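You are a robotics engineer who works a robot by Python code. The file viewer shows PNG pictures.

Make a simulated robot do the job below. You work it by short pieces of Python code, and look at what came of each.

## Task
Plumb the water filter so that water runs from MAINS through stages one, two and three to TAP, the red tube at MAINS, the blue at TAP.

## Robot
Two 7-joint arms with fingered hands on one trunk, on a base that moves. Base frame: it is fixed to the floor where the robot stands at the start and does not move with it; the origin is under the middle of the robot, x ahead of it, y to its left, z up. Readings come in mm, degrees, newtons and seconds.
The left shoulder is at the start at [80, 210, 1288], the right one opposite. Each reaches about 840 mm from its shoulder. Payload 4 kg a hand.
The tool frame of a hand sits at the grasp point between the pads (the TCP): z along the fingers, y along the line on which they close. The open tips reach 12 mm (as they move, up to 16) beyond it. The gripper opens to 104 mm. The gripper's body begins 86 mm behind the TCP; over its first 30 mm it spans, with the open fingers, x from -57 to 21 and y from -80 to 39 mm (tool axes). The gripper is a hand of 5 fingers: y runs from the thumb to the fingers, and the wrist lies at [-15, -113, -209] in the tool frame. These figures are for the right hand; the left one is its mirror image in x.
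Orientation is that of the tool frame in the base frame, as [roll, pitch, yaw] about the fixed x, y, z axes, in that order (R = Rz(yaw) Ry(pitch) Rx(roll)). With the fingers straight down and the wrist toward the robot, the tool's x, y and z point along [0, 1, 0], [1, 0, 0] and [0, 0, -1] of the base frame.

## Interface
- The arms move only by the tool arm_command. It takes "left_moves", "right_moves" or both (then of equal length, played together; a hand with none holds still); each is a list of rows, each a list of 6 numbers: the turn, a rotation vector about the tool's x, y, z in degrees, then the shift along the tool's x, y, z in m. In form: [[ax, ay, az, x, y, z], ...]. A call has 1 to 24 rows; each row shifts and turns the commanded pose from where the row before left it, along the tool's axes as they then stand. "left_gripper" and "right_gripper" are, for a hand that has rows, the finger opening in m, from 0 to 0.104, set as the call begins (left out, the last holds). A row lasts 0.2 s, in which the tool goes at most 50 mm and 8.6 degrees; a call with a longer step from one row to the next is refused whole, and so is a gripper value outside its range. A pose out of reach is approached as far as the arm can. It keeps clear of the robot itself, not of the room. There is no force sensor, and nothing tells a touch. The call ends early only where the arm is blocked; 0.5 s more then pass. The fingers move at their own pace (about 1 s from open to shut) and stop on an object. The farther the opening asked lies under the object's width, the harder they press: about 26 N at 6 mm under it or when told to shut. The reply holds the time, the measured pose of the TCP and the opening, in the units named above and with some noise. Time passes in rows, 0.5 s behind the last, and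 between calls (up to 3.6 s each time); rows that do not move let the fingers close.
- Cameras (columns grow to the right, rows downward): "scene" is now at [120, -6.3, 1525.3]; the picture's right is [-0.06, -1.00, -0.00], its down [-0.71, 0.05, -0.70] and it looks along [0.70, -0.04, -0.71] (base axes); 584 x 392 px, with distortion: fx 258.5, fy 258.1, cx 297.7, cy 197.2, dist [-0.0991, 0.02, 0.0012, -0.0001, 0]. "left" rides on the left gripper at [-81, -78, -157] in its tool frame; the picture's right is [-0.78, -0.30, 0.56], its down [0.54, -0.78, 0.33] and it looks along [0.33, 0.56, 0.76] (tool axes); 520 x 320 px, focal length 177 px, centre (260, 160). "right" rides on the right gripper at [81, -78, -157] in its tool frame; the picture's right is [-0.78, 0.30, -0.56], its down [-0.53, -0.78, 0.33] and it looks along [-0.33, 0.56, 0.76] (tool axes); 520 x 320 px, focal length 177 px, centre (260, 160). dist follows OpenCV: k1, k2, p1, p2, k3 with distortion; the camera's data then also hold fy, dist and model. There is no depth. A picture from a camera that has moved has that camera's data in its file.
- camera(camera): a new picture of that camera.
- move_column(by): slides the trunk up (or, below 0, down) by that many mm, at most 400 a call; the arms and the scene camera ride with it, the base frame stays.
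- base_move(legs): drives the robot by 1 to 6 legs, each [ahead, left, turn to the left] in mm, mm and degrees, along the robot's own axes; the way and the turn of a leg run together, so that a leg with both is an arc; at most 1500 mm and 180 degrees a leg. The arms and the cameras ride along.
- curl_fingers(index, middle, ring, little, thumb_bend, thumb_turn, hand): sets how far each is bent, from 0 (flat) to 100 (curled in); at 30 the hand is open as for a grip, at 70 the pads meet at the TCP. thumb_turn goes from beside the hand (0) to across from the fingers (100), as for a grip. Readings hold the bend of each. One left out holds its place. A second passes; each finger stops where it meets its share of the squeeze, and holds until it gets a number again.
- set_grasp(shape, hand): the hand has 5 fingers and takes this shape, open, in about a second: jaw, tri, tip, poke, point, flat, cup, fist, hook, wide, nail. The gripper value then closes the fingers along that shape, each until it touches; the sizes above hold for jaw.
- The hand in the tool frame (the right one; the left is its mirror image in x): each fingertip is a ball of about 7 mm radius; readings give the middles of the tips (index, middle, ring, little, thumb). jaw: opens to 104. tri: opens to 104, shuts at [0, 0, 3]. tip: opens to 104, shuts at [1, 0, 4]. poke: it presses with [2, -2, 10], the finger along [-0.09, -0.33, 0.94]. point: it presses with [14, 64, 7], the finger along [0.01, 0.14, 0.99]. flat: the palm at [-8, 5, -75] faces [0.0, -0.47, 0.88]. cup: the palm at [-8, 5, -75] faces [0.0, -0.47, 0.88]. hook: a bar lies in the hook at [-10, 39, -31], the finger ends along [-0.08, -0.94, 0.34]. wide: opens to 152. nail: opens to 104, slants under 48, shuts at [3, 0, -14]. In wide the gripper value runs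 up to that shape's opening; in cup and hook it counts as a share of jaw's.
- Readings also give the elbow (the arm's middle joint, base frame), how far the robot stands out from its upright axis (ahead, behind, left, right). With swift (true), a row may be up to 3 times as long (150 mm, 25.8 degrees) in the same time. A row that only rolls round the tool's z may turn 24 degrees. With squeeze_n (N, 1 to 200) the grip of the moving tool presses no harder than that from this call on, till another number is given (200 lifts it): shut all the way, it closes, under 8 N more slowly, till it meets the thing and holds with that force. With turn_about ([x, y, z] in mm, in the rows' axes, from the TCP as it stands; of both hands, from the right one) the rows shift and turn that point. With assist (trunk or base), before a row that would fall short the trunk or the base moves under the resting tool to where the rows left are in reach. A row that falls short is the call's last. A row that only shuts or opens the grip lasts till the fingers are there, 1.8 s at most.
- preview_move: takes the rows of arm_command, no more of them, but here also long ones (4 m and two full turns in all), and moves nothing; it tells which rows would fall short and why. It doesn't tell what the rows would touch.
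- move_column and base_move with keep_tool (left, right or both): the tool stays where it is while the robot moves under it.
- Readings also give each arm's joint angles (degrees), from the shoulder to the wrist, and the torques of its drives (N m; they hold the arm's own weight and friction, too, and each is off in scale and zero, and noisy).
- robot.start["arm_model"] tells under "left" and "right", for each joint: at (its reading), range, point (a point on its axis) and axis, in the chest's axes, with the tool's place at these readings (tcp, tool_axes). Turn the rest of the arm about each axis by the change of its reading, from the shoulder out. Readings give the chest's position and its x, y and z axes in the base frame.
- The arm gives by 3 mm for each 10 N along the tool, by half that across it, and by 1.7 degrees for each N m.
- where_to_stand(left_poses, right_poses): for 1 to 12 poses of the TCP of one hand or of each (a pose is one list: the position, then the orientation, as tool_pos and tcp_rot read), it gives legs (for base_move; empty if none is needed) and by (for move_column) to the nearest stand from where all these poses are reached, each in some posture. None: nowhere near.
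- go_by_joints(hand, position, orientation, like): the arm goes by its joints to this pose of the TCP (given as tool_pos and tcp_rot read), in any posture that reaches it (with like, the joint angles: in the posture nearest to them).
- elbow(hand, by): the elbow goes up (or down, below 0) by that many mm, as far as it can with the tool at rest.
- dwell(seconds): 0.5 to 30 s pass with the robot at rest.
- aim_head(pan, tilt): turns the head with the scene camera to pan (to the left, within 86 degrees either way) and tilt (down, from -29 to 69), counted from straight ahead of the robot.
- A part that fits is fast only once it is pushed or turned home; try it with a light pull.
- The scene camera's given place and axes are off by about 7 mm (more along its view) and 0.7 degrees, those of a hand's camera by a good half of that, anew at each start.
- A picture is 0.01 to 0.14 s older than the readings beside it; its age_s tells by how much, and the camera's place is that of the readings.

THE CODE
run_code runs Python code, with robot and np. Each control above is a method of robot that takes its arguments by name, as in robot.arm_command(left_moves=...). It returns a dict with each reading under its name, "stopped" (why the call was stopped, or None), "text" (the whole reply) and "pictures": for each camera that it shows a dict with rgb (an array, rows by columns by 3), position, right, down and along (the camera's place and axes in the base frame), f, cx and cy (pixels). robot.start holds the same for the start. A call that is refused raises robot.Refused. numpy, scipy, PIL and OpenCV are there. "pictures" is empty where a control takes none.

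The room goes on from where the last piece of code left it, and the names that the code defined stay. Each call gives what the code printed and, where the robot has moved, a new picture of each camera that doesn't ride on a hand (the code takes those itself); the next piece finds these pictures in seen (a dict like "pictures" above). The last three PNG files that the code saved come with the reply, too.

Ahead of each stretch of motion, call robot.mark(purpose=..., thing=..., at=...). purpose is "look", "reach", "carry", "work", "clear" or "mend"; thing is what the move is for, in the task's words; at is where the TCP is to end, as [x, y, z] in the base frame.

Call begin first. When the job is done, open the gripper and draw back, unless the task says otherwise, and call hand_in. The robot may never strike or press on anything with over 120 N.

Request:
begin()

```text
The code runs in /workdir/runs/start0.
t: 0.0
left_tool_pos: [557.8, 117.1, 1125.8]
left_tcp_rot: [-179.9, 0.0, 90.0]
left_opening: 103.8
left_shape: jaw
left_bend: [30.0, 30.0, 30.0, 30.0, 30.0, 97.0]
left_fingertips: [[-6.1, 57.7, 2.8], [10.8, 58.9, 4.3], [28.8, 59.9, -0.4], [42.7, 56.4, -18.9], [-0.2, -58.9, 2.4]]
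left_joint angles: [-33.3, 53.9, 29.2, 95.8, -28.1, -103.4, -10.0]
left_joint torques: [0.53, 15.66, -1.68, 4.53, 0.15, 0.59, 0.05]
left_elbow: [264.8, 74.5, 1097.3]
right_tool_pos: [365.0, -223.6, 1044.0]
right_tcp_rot: [-179.9, -0.1, 90.0]
right_opening: 103.8
right_shape: jaw
right_bend: [30.0, 30.0, 30.0, 30.0, 30.0, 97.0]
right_fingertips: [[5.2, 58.2, 2.5], [-11.4, 59.0, 4.5], [-27.7, 59.5, -0.1], [-42.6, 57.1, -19.2], [0.0, -58.5, 2.1]]
right_joint angles: [-10.7, 10.1, 20.9, 138.6, 3.3, -111.6, -8.8]
right_joint torques: [-0.02, 4.19, -0.06, 3.0, 0.17, 0.91, 0.01]
right_elbow: [113.2, -198.6, 990.1]
trunk travel left (down, up): [-663.0, 177.0]
robot x, y, heading: [3.0, 1.2, -0.0]
stands out: [634.0, 270.0, 299.0, 286.0]
chest position: [1.7, -0.4, 1288.4]
chest axes: [[1.0, 0.0, -0.0022], [0.0, 1.0, 0.0005], [0.0022, -0.0005, 1.0]]
head pan, tilt: [-3.7, 45.4]
at 0 s; pictures: scene
```

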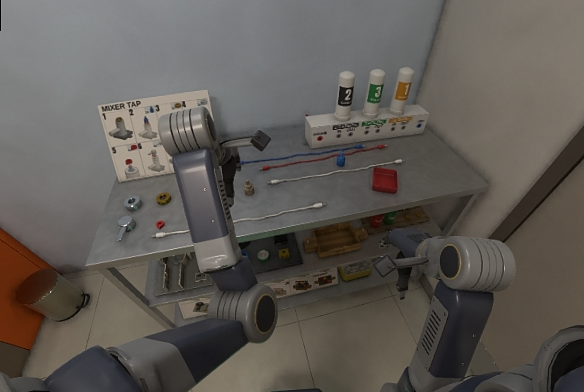

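```python
import os, json
from PIL import Image
print(os.getcwd())
print({k:v for k,v in robot.start.items() if k not in('pictures','text')})
def save(p,name,scale=2,box=None):
    im=Image.fromarray(p['rgb'])
    if box: im=im.crop(box)
    im=im.resize((int(im.width*scale),int(im.height*scale)),Image.LANCZOS); im.save(name)
s=robot.start['pictures']['scene']
print({k:v for k,v in s.items() if k!='rgb'})
save(s,'a.png',5,(230,50,470,230))
l=robot.camera(camera='left')['pictures']['left'];save(l,'l.png',2.5)
r=robot.camera(camera='right')['pictures']['right'];save(r,'r.png',2.5)
print({k:v for k,v in l.items() if k!='rgb'})
```

```text
/workdir/runs/start0
{'stopped': None, 't': 0.0, 'left_tool_pos': [557.8, 117.1, 1125.8], 'left_tcp_rot': [-179.9, 0.0, 90.0], 'left_opening': 103.8, 'left_shape': 'jaw', 'left_bend': [30.0, 30.0, 30.0, 30.0, 30.0, 97.0], 'left_fingertips': [[-6.1, 57.7, 2.8], [10.8, 58.9, 4.3], [28.8, 59.9, -0.4], [42.7, 56.4, -18.9], [-0.2, -58.9, 2.4]], 'left_joint angles': [-33.3, 53.9, 29.2, 95.8, -28.1, -103.4, -10.0], 'left_joint torques': [0.53, 15.66, -1.68, 4.53, 0.15, 0.59, 0.05], 'left_elbow': [264.8, 74.5, 1097.3], 'right_tool_pos': [365.0, -223.6, 1044.0], 'right_tcp_rot': [-179.9, -0.1, 90.0], 'right_opening': 103.8, 'right_shape': 'jaw', 'right_bend': [30.0, 30.0, 30.0, 30.0, 30.0, 97.0], 'right_fingertips': [[5.2, 58.2, 2.5], [-11.4, 59.0, 4.5], [-27.7, 59.5, -0.1], [-42.6, 57.1, -19.2], [0.0, -58.5, 2.1]], 'right_joint angles': [-10.7, 10.1, 20.9, 138.6, 3.3, -111.6, -8.8], 'right_joint torques': [-0.02, 4.19, -0.06, 3.0, 0.17, 0.91, 0.01], 'right_elbow': [113.2, -198.6, 990.1], 'trunk travel left (down, up)': [-663.0, 177.0], 'robot x, y, heading': [3.0, 1.2, -0.0], 'stands out': [634.0, 270.0, 299.0, 286.0], 'chest position': [1.7, -0.4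, 1288.4], 'chest axes': [[1.0, 0.0, -0.0022], [0.0, 1.0, 0.0005], [0.0022, -0.0005, 1.0]], 'head pan, tilt': [-3.7, 45.4], 'arm_model': {'left': {'at': [-33.3, 53.93, 29.18, 95.81, -28.13, -103.35, -10.04], 'range': [[-107.0, 107.0], [-66.0, 124.0], [-147.0, 147.0], [2.0, 147.0], [-164.0, 164.0], [-115.0, 115.0], [-172.0, 172.0]], 'point': [[77.0, 210.6, 70.2], [77.1, 210.6, 0.2], [138.0, 170.6, -52.7], [266.3, 74.9, -190.1], [311.3, 99.8, -106.6], [438.5, 134.4, 49.1], [480.8, 134.4, -6.7]], 'axis': [[-0.0022, 0.0005, 1.0], [-0.549, -0.8358, -0.0008], [-0.6769, 0.444, 0.5871], [-0.2404, -0.8872, 0.3939], [-0.6236, -0.1698, -0.7631], [0.1387, -0.9847, 0.1058], [-0.6045, 0.0005, 0.7966]], 'slides': [False, False, False, False, False, False, False], 'tcp': [552.6, 119.3, -159.8], 'tool_axes': [[0.0002, 1.0, -0.0005], [1.0, -0.0002, 0.0034], [0.0034, -0.0005, -1.0]]}, 'right': {'at': [-10.7, 10.12, 20.92, 138.57, 3.35, -111.55, -8.82], 'range': [[-107.0, 107.0], [-66.0, 124.0], [-147.0, 147.0], [2.0, 147.0], [-164.0, 164.0], [-115.0, 115.0], [-172.0, 172.0]], 'point': [[77.0, -209.4, 70.4], [77.1, -209.4, 0.4], [92.9, -206.5, -88.2], [110.2, -196.2, -298.2], [142.3, -207.6, -206.2], [246.4, -236.9, -33.3], [288.7, -236.8, -89.0]], 'axis': [[0.0022, -0.0005, -1.0], [0.1857, -0.9826, 0.0009], [0.1749, 0.0322, -0.9841], [-0.1718, -0.9831, -0.0627], [0.5103, -0.1432, 0.848], [-0.1223, -0.9881, -0.0933], [0.6043, 0.0004, -0.7968]], 'slides': [False, False, False, False, False, False, False], 'tcp': [360.6, -221.7, -242.1], 'tool_axes': [[0.0002, 1.0, 0.0007], [1.0, -0.0002, 0.0031], [0.0031, 0.0007, -1.0]]}}}
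{'position': array([ 120. ,   -6.3, 1525.3]), 'right': array([-6.430e-02, -9.979e-01, -3.000e-04]), 'down': array([-0.712 ,  0.0461, -0.7007]), 'along': array([ 0.6992, -0.0448, -0.7135]), 'f': 258.5, 'cx': 297.7, 'cy': 197.2, 'fy': 258.1, 'dist': array([-0.0991,  0.02  ,  0.0012, -0.0001,  0.    ]), 'model': 'radial', 'age_s': 0.036}
{'position': array([ 479.8,   35.8, 1281.6]), 'right': array([-0.2947, -0.7768, -0.5566]), 'down': array([-0.7782,  0.5331, -0.332 ]), 'along': array([ 0.5546,  0.3353, -0.7616]), 'f': 177.3, 'cx': 260.0, 'cy': 160.0, 'age_s': 0.04}
at 0 s; pictures: a.png, l.png, r.png
```

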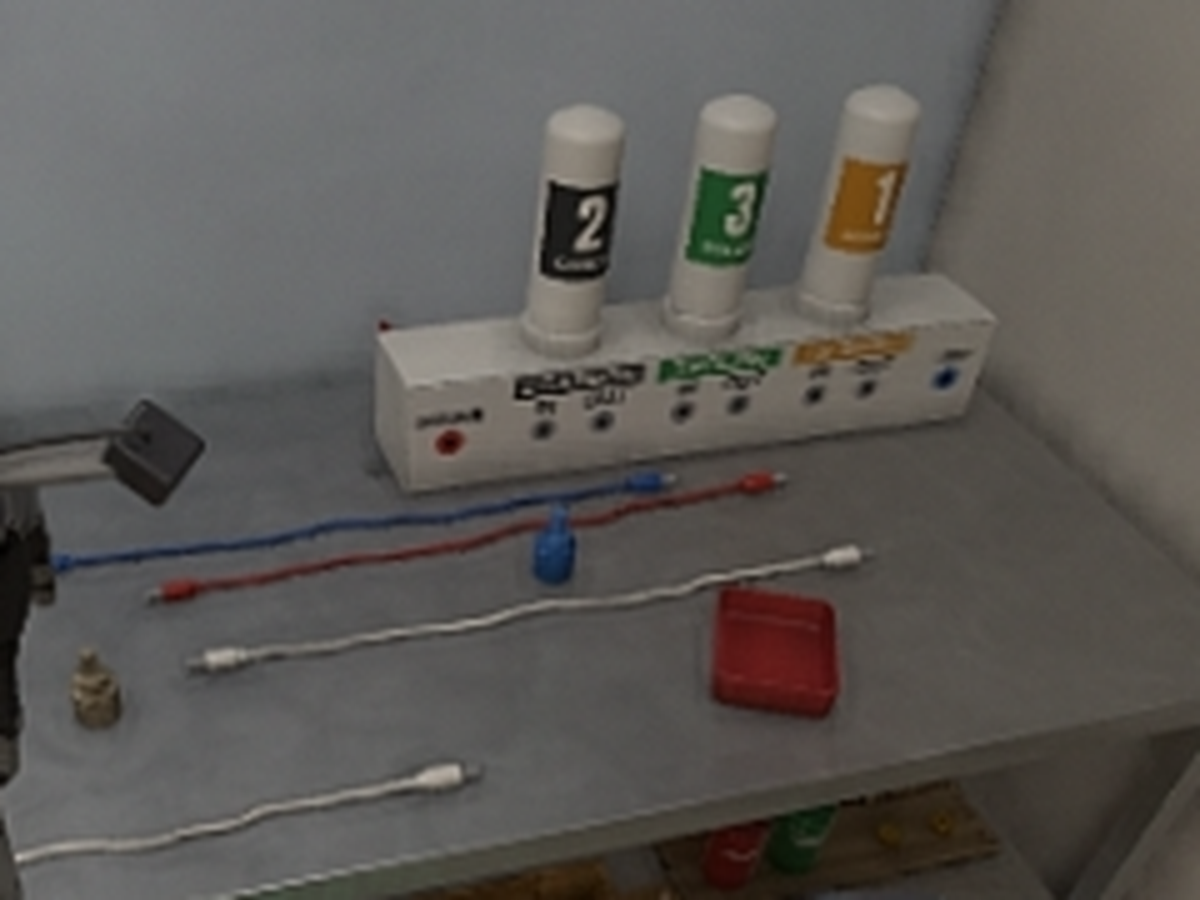

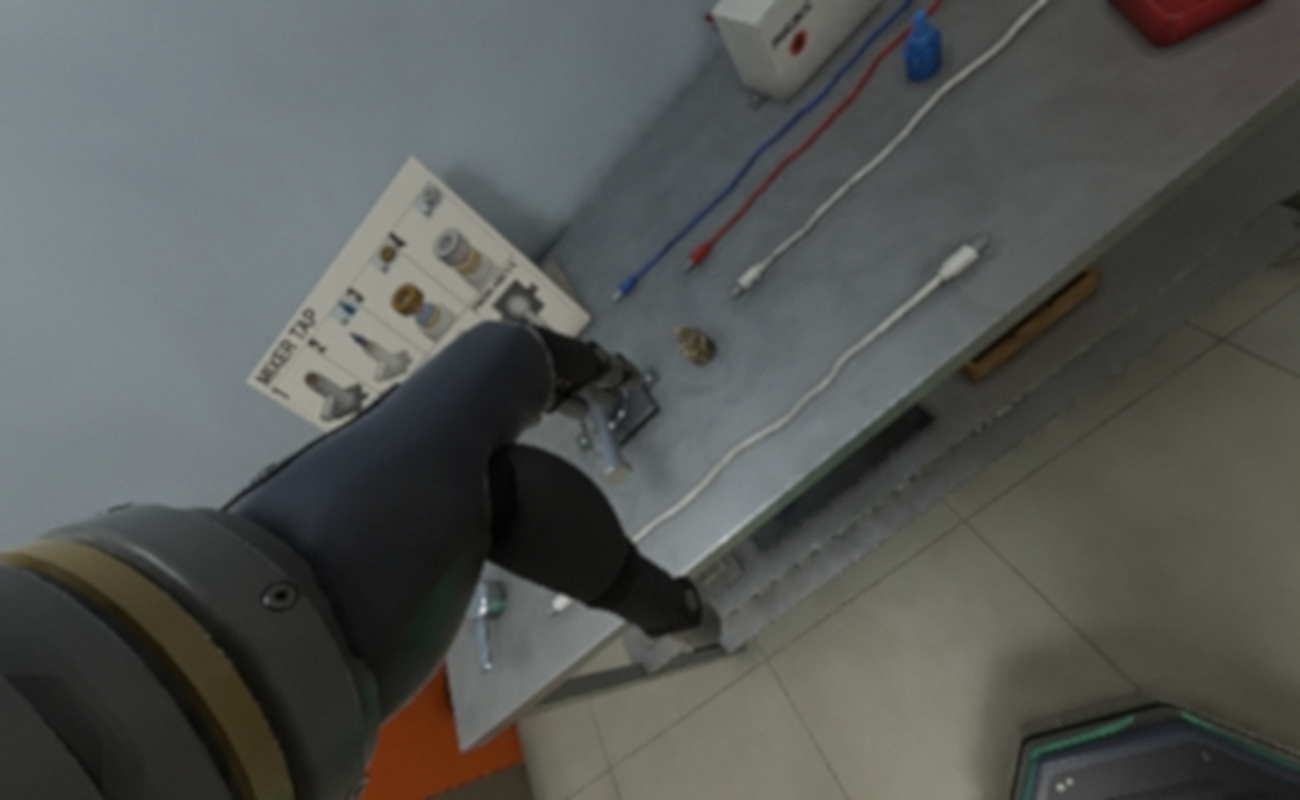

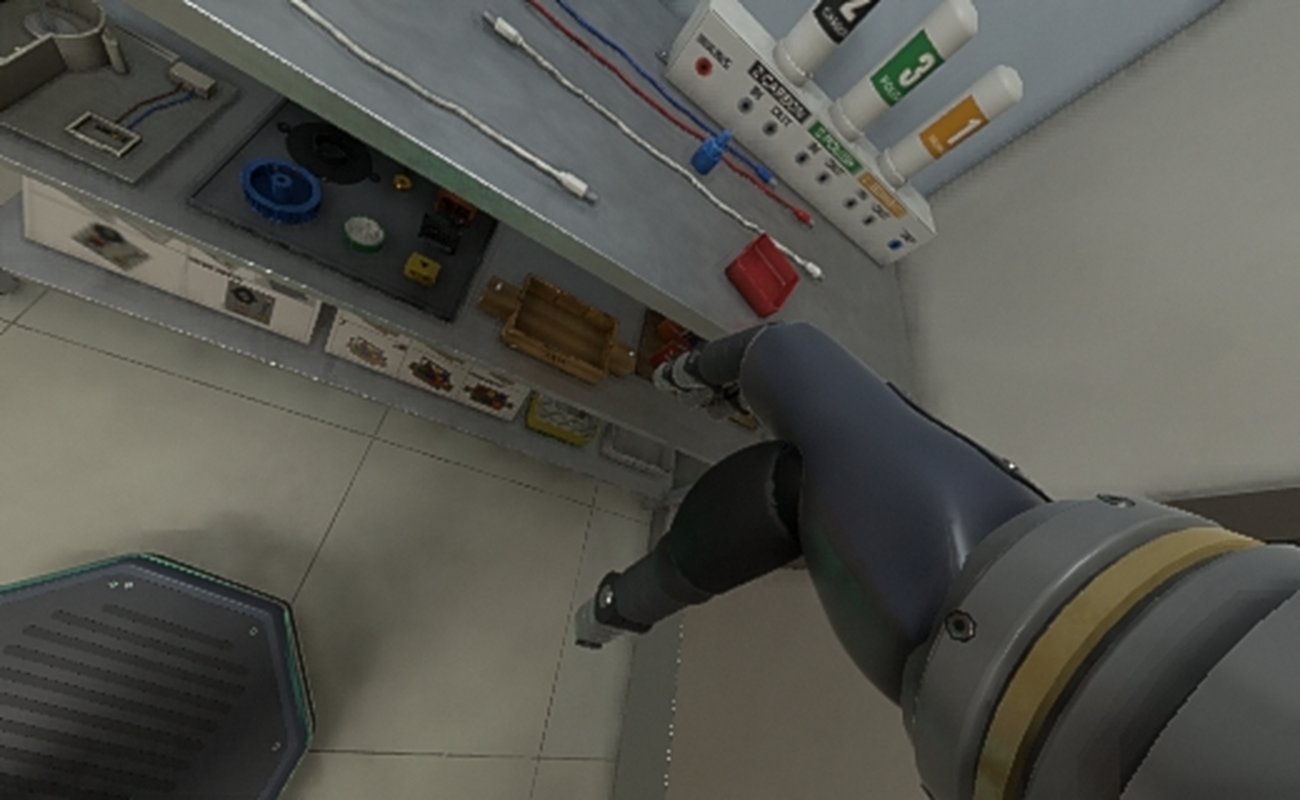

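```python
import cv2
from scipy.spatial.transform import Rotation as Rot
def grab(cam,n=5):
    ps=[robot.camera(camera=cam)['pictures'][cam] for _ in range(n)]
    p=dict(ps[-1]); p['rgb']=np.clip(np.mean([q['rgb'].astype(float) for q in ps],0)+.5,0,255).astype(np.uint8)
    for k in('position','right','down','along'): p[k]=np.mean([np.array(q[k]) for q in ps],0)
    return p
def CR(p):
    R=np.array([p['right'],p['down'],p['along']],float)
    u,_,vt=np.linalg.svd(R); return u@vt
def Kd(p):
    K=np.array([[p['f'],0,p['cx']],[0,p.get('fy',p['f']),p['cy']],[0,0,1.]]); d=np.array(p.get('dist',np.zeros(5)),float); return K,d
def ray(p,uv):
    K,d=Kd(p)
    x=cv2.undistortPointsIter(np.array([[uv]],float),K,d,None,None,(3,50,1e-9))[0,0]
    v=CR(p).T@np.array([x[0],x[1],1.]); return np.array(p['position'],float),v/np.linalg.norm(v)
def proj(p,X):
    K,d=Kd(p); X=np.atleast_2d(np.array(X,float))
    Xc=(X-np.array(p['position']))@CR(p).T
    return cv2.projectPoints(Xc,np.zeros(3),np.zeros(3),K,d)[0][:,0].squeeze()
def tri(obs):
    A=np.zeros((3,3));b=np.zeros(3)
    for p,uv in obs:
        o,v=ray(p,uv);M=np.eye(3)-np.outer(v,v);A+=M;b+=M@o
    X=np.linalg.solve(A,b)
    return X,[np.round(proj(p,X)-np.array(uv),1) for p,uv in obs]
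def onz(p,uv,z):
    o,v=ray(p,uv);return o+v*(z-o[2])/v[2]
from PIL import ImageDraw
def zoom(p,name,box,scale=6,grid=10,pts=None,gain=1.0):
    a=np.clip(p['rgb'].astype(float)*gain,0,255).astype(np.uint8)
    im=Image.fromarray(a).crop(box); im=im.resize((int(im.width*scale),int(im.height*scale)),Image.BICUBIC)
    d=ImageDraw.Draw(im)
    if grid:
        for u in range((box[0]//grid+1)*grid,box[2],grid):
            x=(u+.5-box[0])*scale; d.line([x,0,x,8],fill=(255,255,0)); d.text((x+2,8),str(u),fill=(255,255,0))
            for v in range((box[1]//grid+1)*grid,box[3],grid):
                y=(v+.5-box[1])*scale; d.ellipse([x-1,y-1,x+1,y+1],fill=(255,255,0))
        for v in range((box[1]//grid+1)*grid,box[3],grid):
            y=(v+.5-box[1])*scale; d.line([0,y,8,y],fill=(255,255,0)); d.text((10,y-5),str(v),fill=(255,255,0))
    if pts is not None:
        for q in np.atleast_2d(pts):
            x=(q[0]+.5-box[0])*scale;y=(q[1]+.5-box[1])*scale
            d.line([x-5,y,x+5,y],fill=(255,0,255));d.line([x,y-5,x,y+5],fill=(255,0,255))
    im.save(name)
np.set_printoptions(precision=2,suppress=True,linewidth=160)
S0=grab('scene');L0=grab('left');R0=grab('right')
zoom(S0,'a.png',(290,90,440,200),9,gain=1.4)
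zoom(R0,'r.png',(250,0,400,125),9,gain=1.4)
zoom(L0,'l.png',(200,0,420,140),6,gain=1.4)
```

```text
at 0 s; pictures: a.png, r.png, l.png
```

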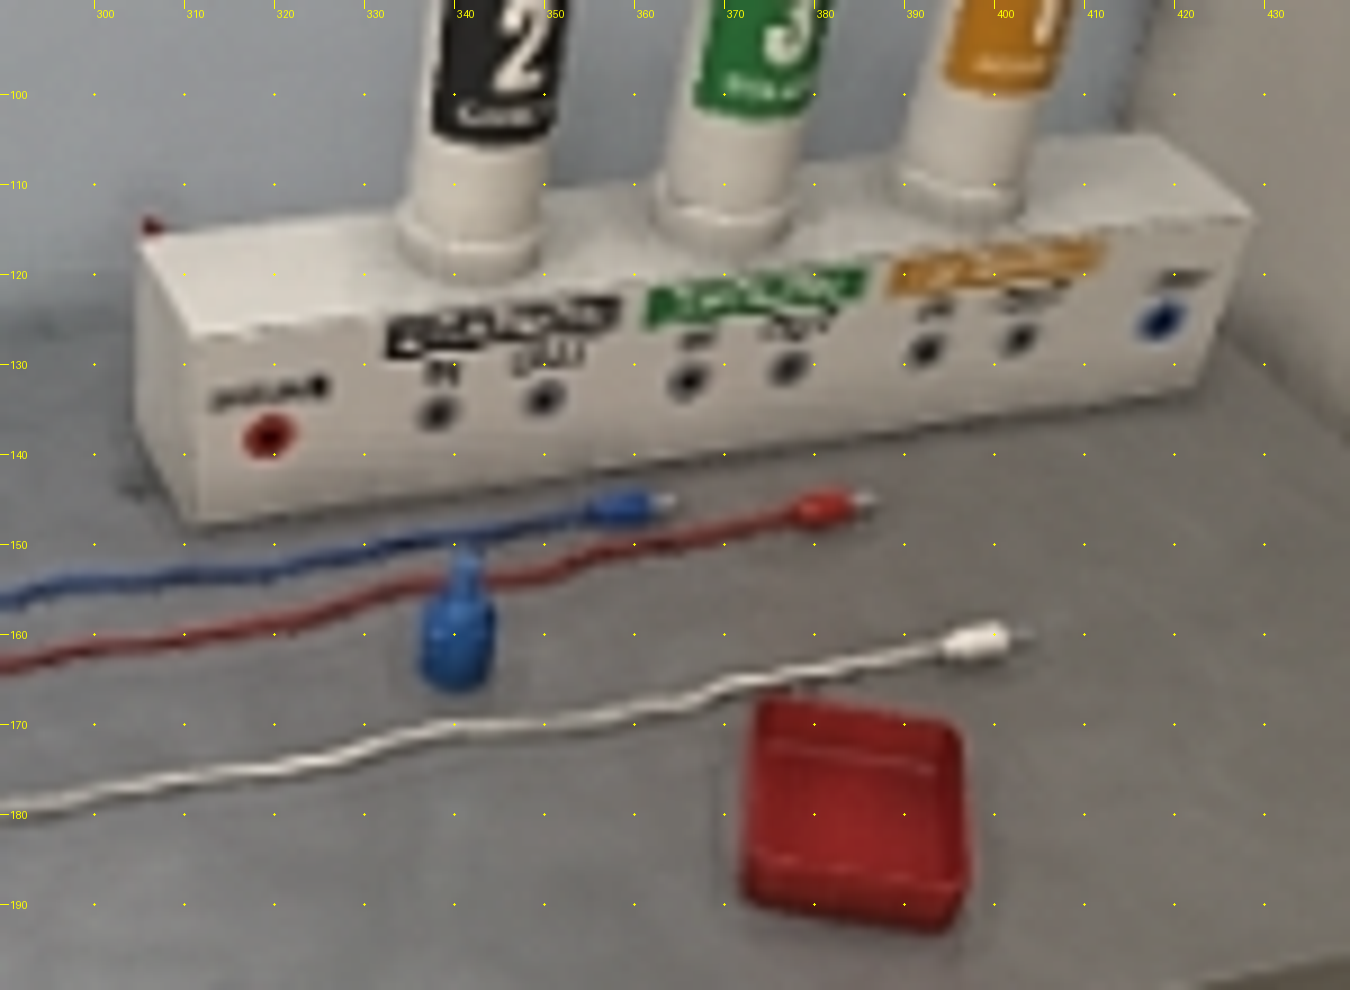

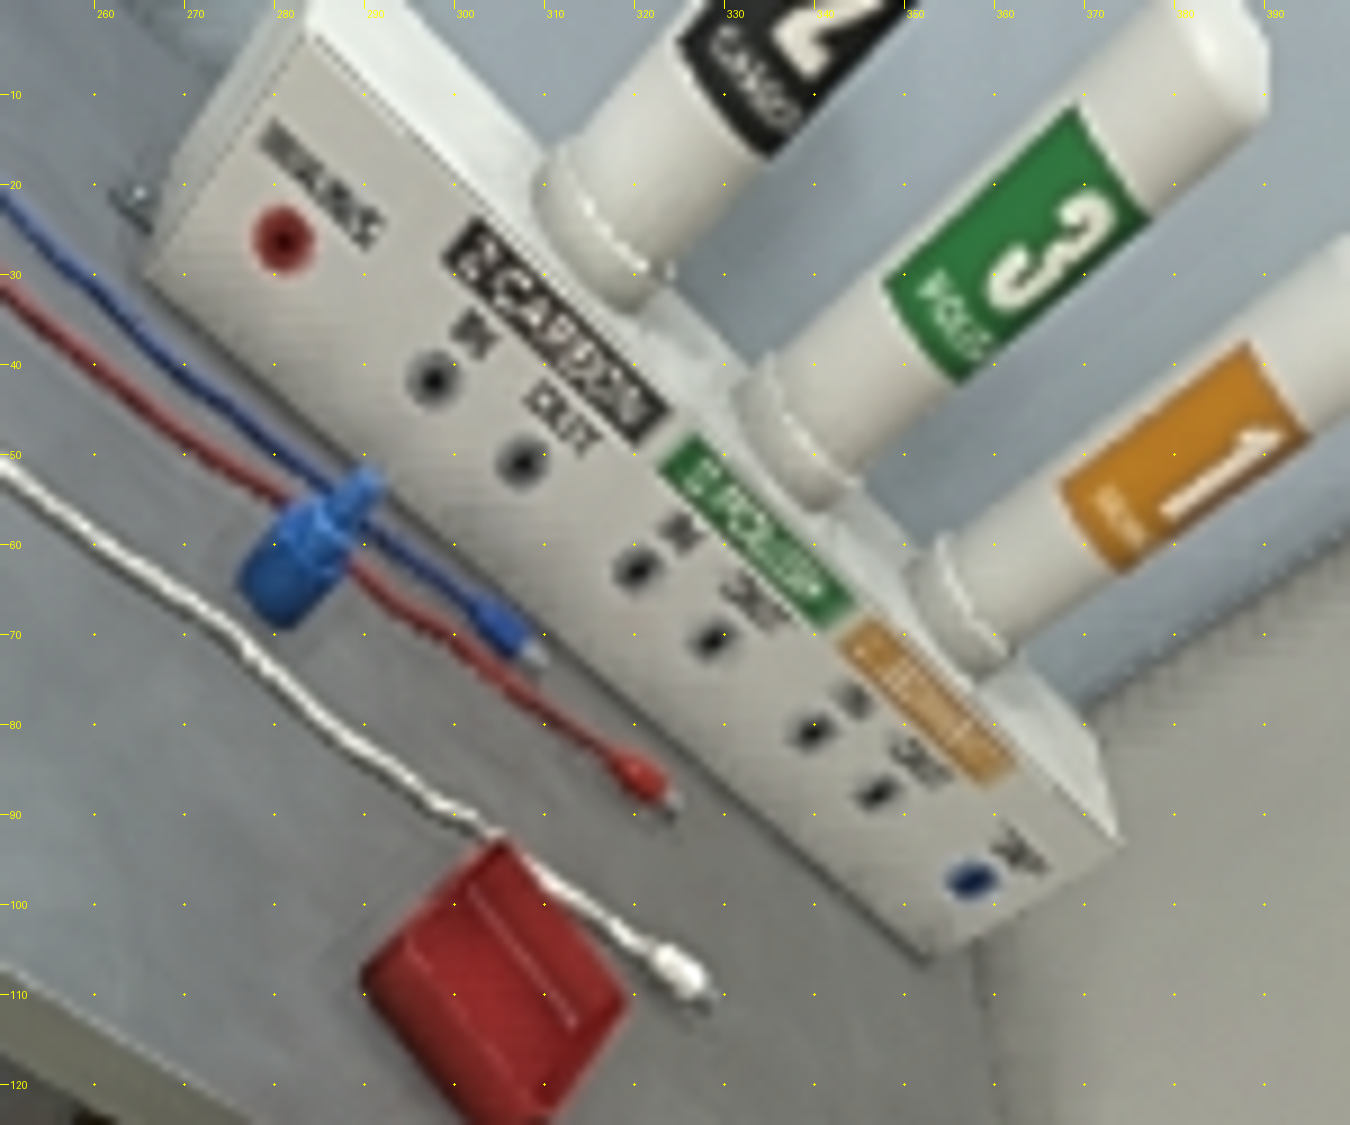

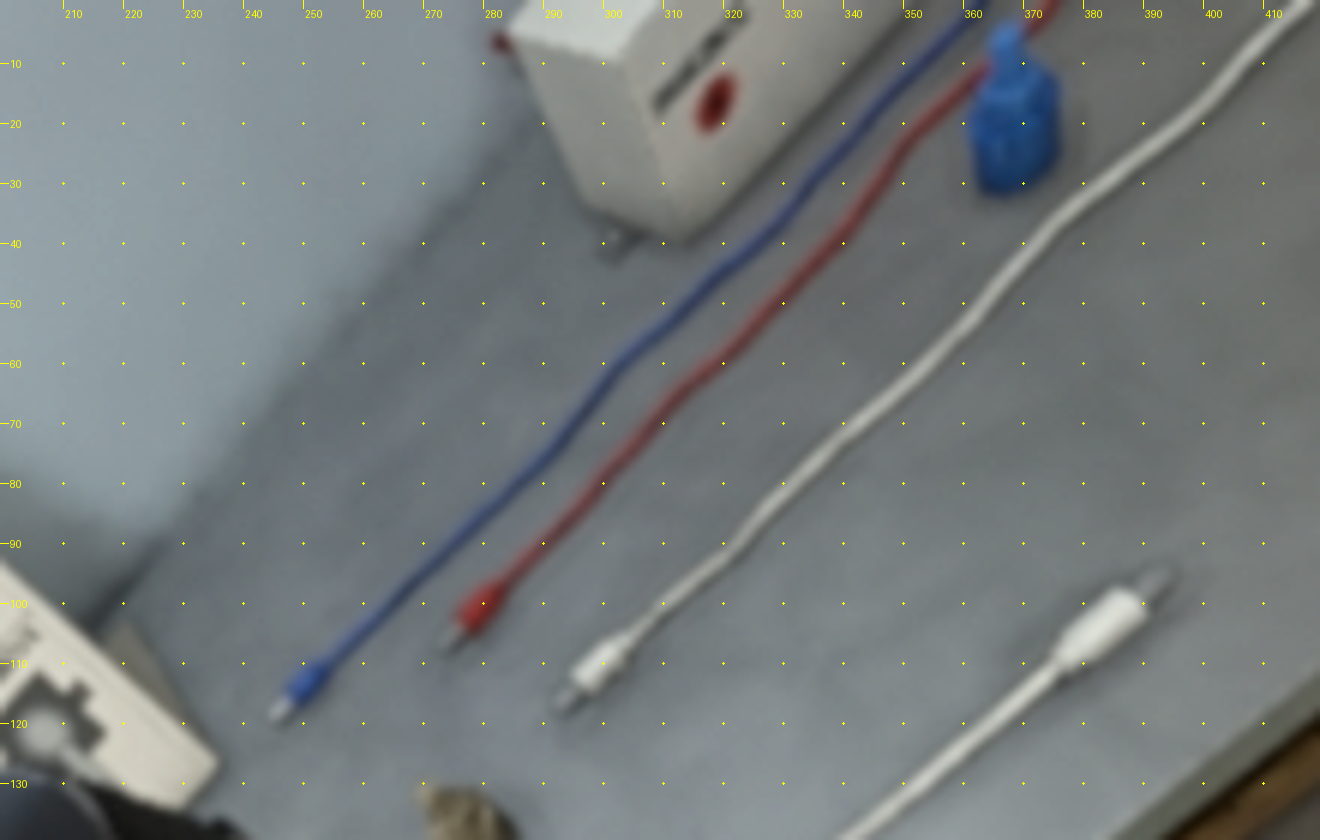

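```python
def zp(box,scale,x,y): return (box[0]+x/scale-.5,box[1]+y/scale-.5)
sa=lambda x,y:zp((290,90),9,x,y); ra=lambda x,y:zp((250,0),9,x,y); la=lambda x,y:zp((200,0),6,x,y)
F={'MAINS':[(S0,sa(269,437)),(R0,ra(284,239)),(L0,la(717,103))],
'2in':[(S0,sa(438,413)),(R0,ra(434,380))],
'2out':[(S0,sa(544,398)),(R0,ra(523,463))],
'3in':[(S0,sa(688,381)),(R0,ra(638,569))],
'3out':[(S0,sa(789,368)),(R0,ra(712,640))],
'1in':[(S0,sa(926,351)),(R0,ra(813,732))],
'1out':[(S0,sa(1020,338)),(R0,ra(876,794))],
'TAP':[(S0,sa(1161,321)),(R0,ra(971,880))],
'boxBL':[(S0,sa(195,526)),(R0,ra(145,272)),(L0,la(682,243))],
'boxBR':[(S0,sa(1196,386)),(R0,ra(928,965))],
'boxTR':[(S0,sa(1252,212)),(R0,ra(1124,840))],
'boxTL':[(S0,sa(195,335)),(R0,ra(312,35)),(L0,la(620,60))],
'blueR':[(S0,sa(620,507)),(R0,ra(500,629))],
'redR':[(S0,sa(822,508)),(R0,ra(640,778))],
'w1R':[(S0,sa(980,640)),(R0,ra(680,970))],
'cart_top':[(S0,sa(465,545)),(R0,ra(372,478)),(L0,la(1008,32))],
}
for k,o in F.items():
    X,e=tri(o);print(k,X,e)
zoom(S0,'a.png',(140,130,340,260),7,gain=1.3)
zoom(R0,'r.png',(100,0,270,100),8,gain=1.3)
zoom(L0,'l.png',(170,120,330,310),6,gain=1.3)
```

```text
MAINS [1083.62 -160.17  903.  ] [array([-0.7,  0.5]), array([1.4, 0. ]), array([-0.2,  0.6])]
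2in [1112.41 -248.29  896.02] [array([-1. ,  0.4]), array([1.1, 0.3])]
2out [1129.36 -306.38  893.  ] [array([-0.9,  0.3]), array([1. , 0.4])]
3in [1144.83 -386.05  892.18] [array([-0.9,  0.2]), array([0.8, 0.4])]
3out [1161.4  -445.17  888.88] [array([-0.9,  0.2]), array([0.8, 0.5])]
1in [1178.68 -527.08  887.95] [array([-0.8,  0.1]), array([0.6, 0.5])]
1out [1201.01 -590.03  882.14] [array([-0.8,  0. ]), array([0.6, 0.5])]
TAP [1218.6  -679.92  881.96] [array([-0.8, -0.1]), array([0.5, 0.5])]
boxBL [1081.57 -122.2   853.81] [array([-1.4,  0.5]), array([1.5, 0.3]), array([0.5, 0. ])]
boxBR [1248.69 -734.25  821.01] [array([-0.8, -0.1]), array([0.5, 0.5])]
boxTR [1207.51 -703.46  954.62] [array([-0.8, -0.1]), array([0.5, 0.6])]
boxTL [1084.21 -123.73  958.57] [array([-0.4,  0.9]), array([1.1, 0. ]), array([-0.6, -0.1])]
blueR [1103.27 -348.64  843.47] [array([-0.7,  0.2]), array([0.7, 0.3])]
redR [1100.99 -455.95  841.75] [array([-0.8,  0.1]), array([0.6, 0.4])]
w1R [ 988.07 -503.19  840.99] [array([-0.6, -0. ]), array([0.4, 0.4])]
cart_top [ 962.66 -235.19  915.17] [array([-0.2,  1.8]), array([ 1.8, -0.6]), array([-1.7,  0.2])]
at 0 s; pictures: a.png, r.png, l.png
```

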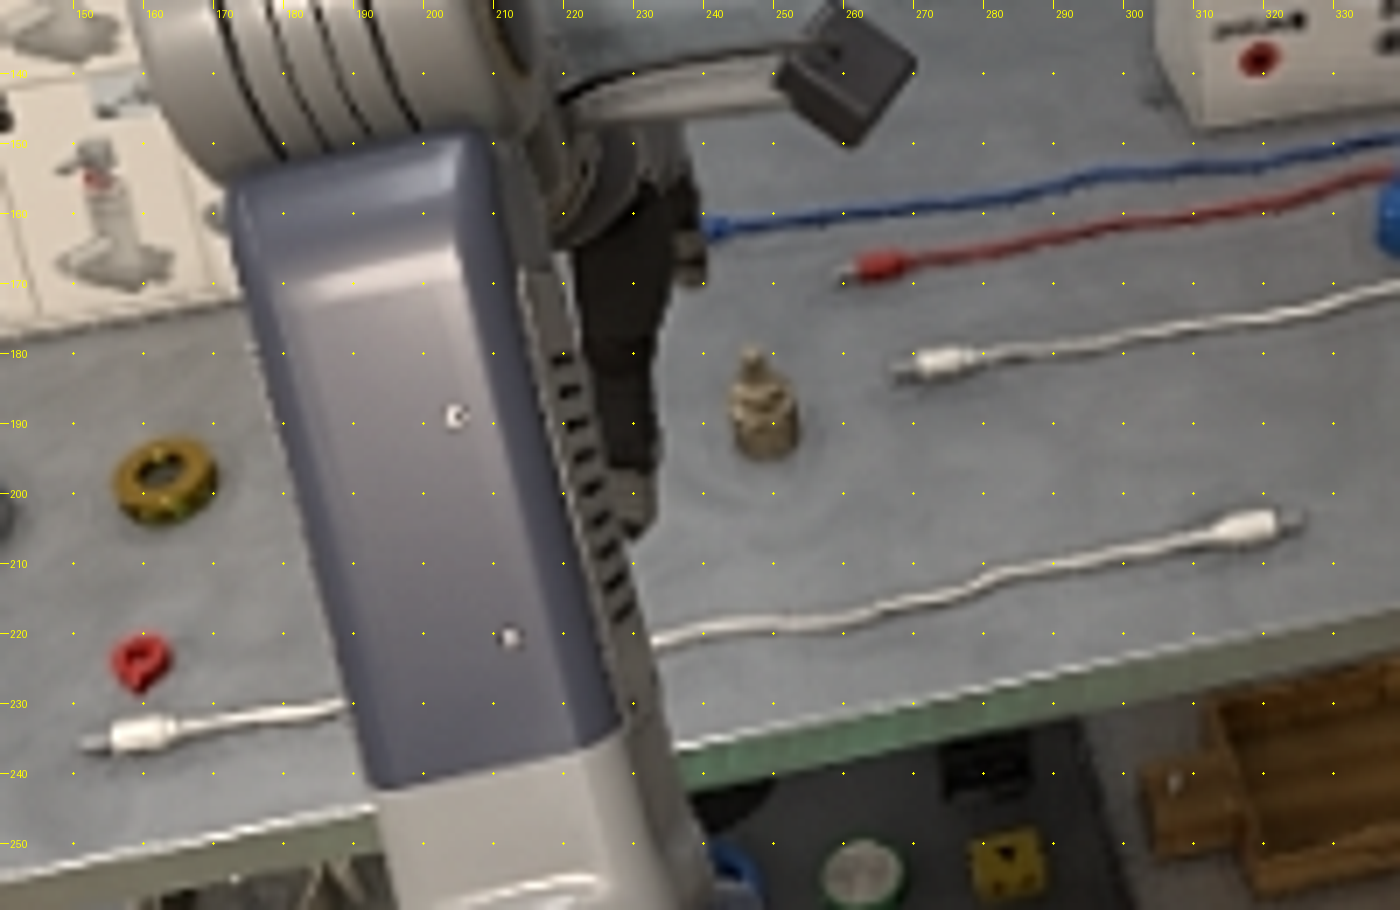

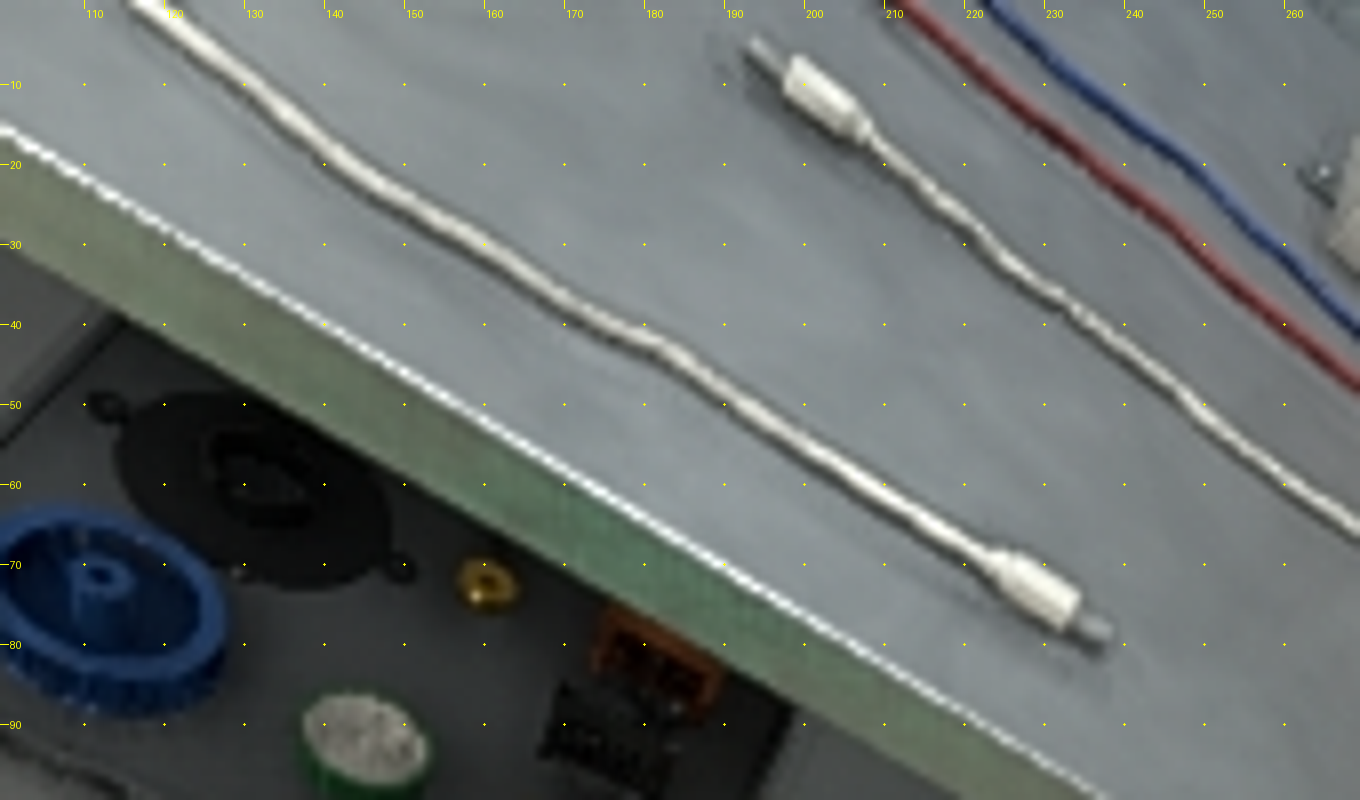

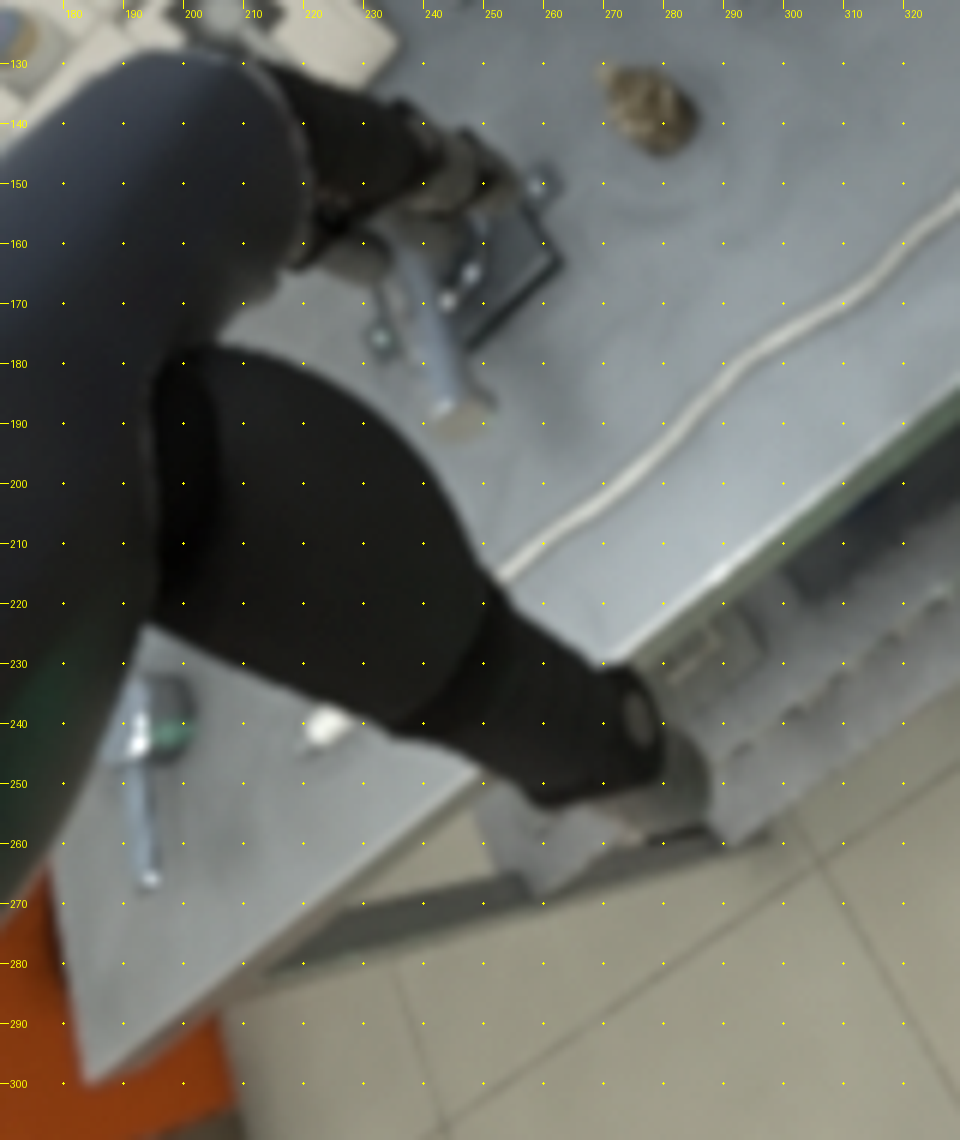

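```python
from scipy.optimize import least_squares
sb=lambda x,y:zp((140,130),7,x,y); rb=lambda x,y:zp((100,0),8,x,y); lb=lambda x,y:zp((170,120),6,x,y)
F.update({'w2R':[(S0,sb(1249,526)),(R0,rb(1037,590)),(L0,la(1106,626))],
'w2Rtip':[(S0,sb(1304,518)),(R0,rb(1112,637)),(L0,la(1170,572))],
'w1L':[(S0,sb(942,362)),(R0,rb(822,96)),(L0,la(598,668))],
'w1Ltip':[(S0,sb(891,371)),(R0,rb(748,43)),(L0,la(560,703))],
'redL':[(S0,sb(880,267)),(L0,la(479,608))],
'brasstop':[(S0,sb(752,353)),(L0,lb(603,70))],
'screw':[(S0,sb(1160,97)),(R0,ra(138,195)),(L0,la(613,246))],
})
F.pop('cart_top',None)
for p,c in((S0,'scene'),(L0,'left'),(R0,'right')): p['cam']=c
def corr(p,c):
    q=dict(p);R=CR(p);q['position']=np.array(p['position'])+R.T@c[3:]
    R2=(R.T@Rot.from_rotvec(np.radians(c[:3])).as_matrix()).T
    q['right'],q['down'],q['along']=R2;return q
names=list(F);X0=np.array([tri(F[k])[0] for k in names])
ports=['MAINS','2in','2out','3in','3out','1in','1out','TAP']
def res(x):
    C={'scene':x[0:6],'left':x[6:12],'right':x[12:18]};X=dict(zip(names,x[18:].reshape(-1,3)));r=[]
    P={c:corr(p,C[c]) for p,c in((S0,'scene'),(L0,'left'),(R0,'right'))}
    for k in names:
        for p,uv in F[k]: r+=list((proj(P[p['cam']],X[k])-uv)/(.3 if k in ports else .6))
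    r+=list(x[0:3]/.5)+list(x[3:6]/5)
    for i in(6,12): r+=list(x[i:i+3]/.35)+list(x[i+3:i+6]/3)
    zs=np.array([X[k][2] for k in ports]);r+=list((zs-zs.mean())/.3)
    zs=np.array([X[k][2] for k in['blueR','redR','w1R','w2R','w1L','redL','w2Rtip','w1Ltip']]);r+=list((zs-zs.mean())/.7)
    r+=[(X['boxBL'][2]-X['boxBR'][2])/1,(X['boxTL'][2]-X['boxTR'][2])/1]
    return np.array(r)
o=least_squares(res,np.r_[np.zeros(18),X0.ravel()])
print(o.cost,o.x[:18].reshape(3,6))
X=dict(zip(names,o.x[18:].reshape(-1,3)))
for k in names:print(k,X[k])
CC={'scene':o.x[0:6],'left':o.x[6:12],'right':o.x[12:18]}
d=X['TAP']-X['MAINS'];print(np.degrees(np.arctan2(d[0],-d[1])),[round(np.linalg.norm(X[k]-X['MAINS']),1) for k in ports])
```

```text
11.92921787279724 [[-0.14 -0.4   0.02  2.71  2.47 -1.31]
 [-0.08  0.12  0.11  0.85 -0.84  1.58]
 [ 0.13  0.32  0.01 -0.3  -1.16 -1.92]]
MAINS [1065.11 -156.23  912.41]
2in [1080.   -240.05  912.37]
2out [1090.48 -294.64  912.37]
3in [1103.73 -370.33  912.38]
3out [1113.12 -424.37  912.37]
1in [1127.68 -501.16  912.39]
1out [1137.4  -554.91  912.36]
TAP [1153.57 -638.74  912.37]
boxBL [1064.96 -118.62  863.27]
boxBR [1166.63 -679.97  863.21]
boxTR [1168.81 -676.71  969.9 ]
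boxTL [1058.03 -119.63  969.64]
blueR [1053.55 -331.68  871.55]
redR [1048.55 -431.66  871.58]
w1R [ 940.73 -475.45  871.6 ]
w2R [ 712.17 -111.53  871.64]
w2Rtip [ 717.27 -138.46  871.57]
w1L [843.46  42.07 871.63]
w1Ltip [838.48  67.17 871.57]
redL [927.79  76.24 871.59]
brasstop [798.7  132.39 924.83]
screw [1103.33  -95.36  865.13]
10.388844675795474 [np.float64(0.0), np.float64(85.1), np.float64(140.7), np.float64(217.6), np.float64(272.4), np.float64(350.6), np.float64(405.2), np.float64(490.6)]
at 0 s; pictures: none, as the robot has not moved
```

```python
def ortho(p,z,xr,yr,s=1.0,name=None,gain=1.3,step=50,frame=None):
    xs=np.arange(xr[1],xr[0],-1/s);ys=np.arange(yr[1],yr[0],-1/s)
    YY,XX=np.meshgrid(ys,xs);P=np.stack([XX,YY,np.full_like(XX,z)],-1).reshape(-1,3)
    if frame is not None: P=P@frame[0].T+frame[1]
    Xc=(P-np.array(p['position']))@CR(p).T
    K,d=Kd(p);x=Xc[:,0]/Xc[:,2];y=Xc[:,1]/Xc[:,2];r2=x*x+y*y
    g=1+d[0]*r2+d[1]*r2*r2
    u=(x*g+2*d[2]*x*y+d[3]*(r2+2*x*x))*K[0,0]+K[0,2];v=(y*g+d[2]*(r2+2*y*y)+2*d[3]*x*y)*K[1,1]+K[1,2]
    u[Xc[:,2]<1]=-10
    im=cv2.remap(p['rgb'],u.reshape(XX.shape).astype(np.float32),v.reshape(XX.shape).astype(np.float32),cv2.INTER_CUBIC)
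    im=Image.fromarray(np.clip(im*gain,0,255).astype(np.uint8));dr=ImageDraw.Draw(im)
    for x in range(int(np.ceil(xr[0]/step))*step,int(xr[1]),step):
        dr.text((2,(xr[1]-x)*s-5),str(x),fill=(255,255,0))
        for y in range(int(np.ceil(yr[0]/step))*step,int(yr[1]),step):
            a,b=(yr[1]-y)*s,(xr[1]-x)*s;dr.ellipse([a-1,b-1,a+1,b+1],fill=(255,255,0))
    for y in range(int(np.ceil(yr[0]/step))*step,int(yr[1]),step): dr.text(((yr[1]-y)*s-8,2),str(y),fill=(255,255,0))
    if name: im.save(name)
    return im
Sc,Lc,Rc=corr(S0,CC['scene']),corr(L0,CC['left']),corr(R0,CC['right'])
ortho(Sc,866,(450,1350),(-900,650),1,'a.png')
ortho(Lc,866,(450,1350),(-900,650),1,'l.png')
ortho(Rc,866,(450,1350),(-900,650),1,'r.png')
```

```text
at 0 s; pictures: a.png, l.png, r.png
```

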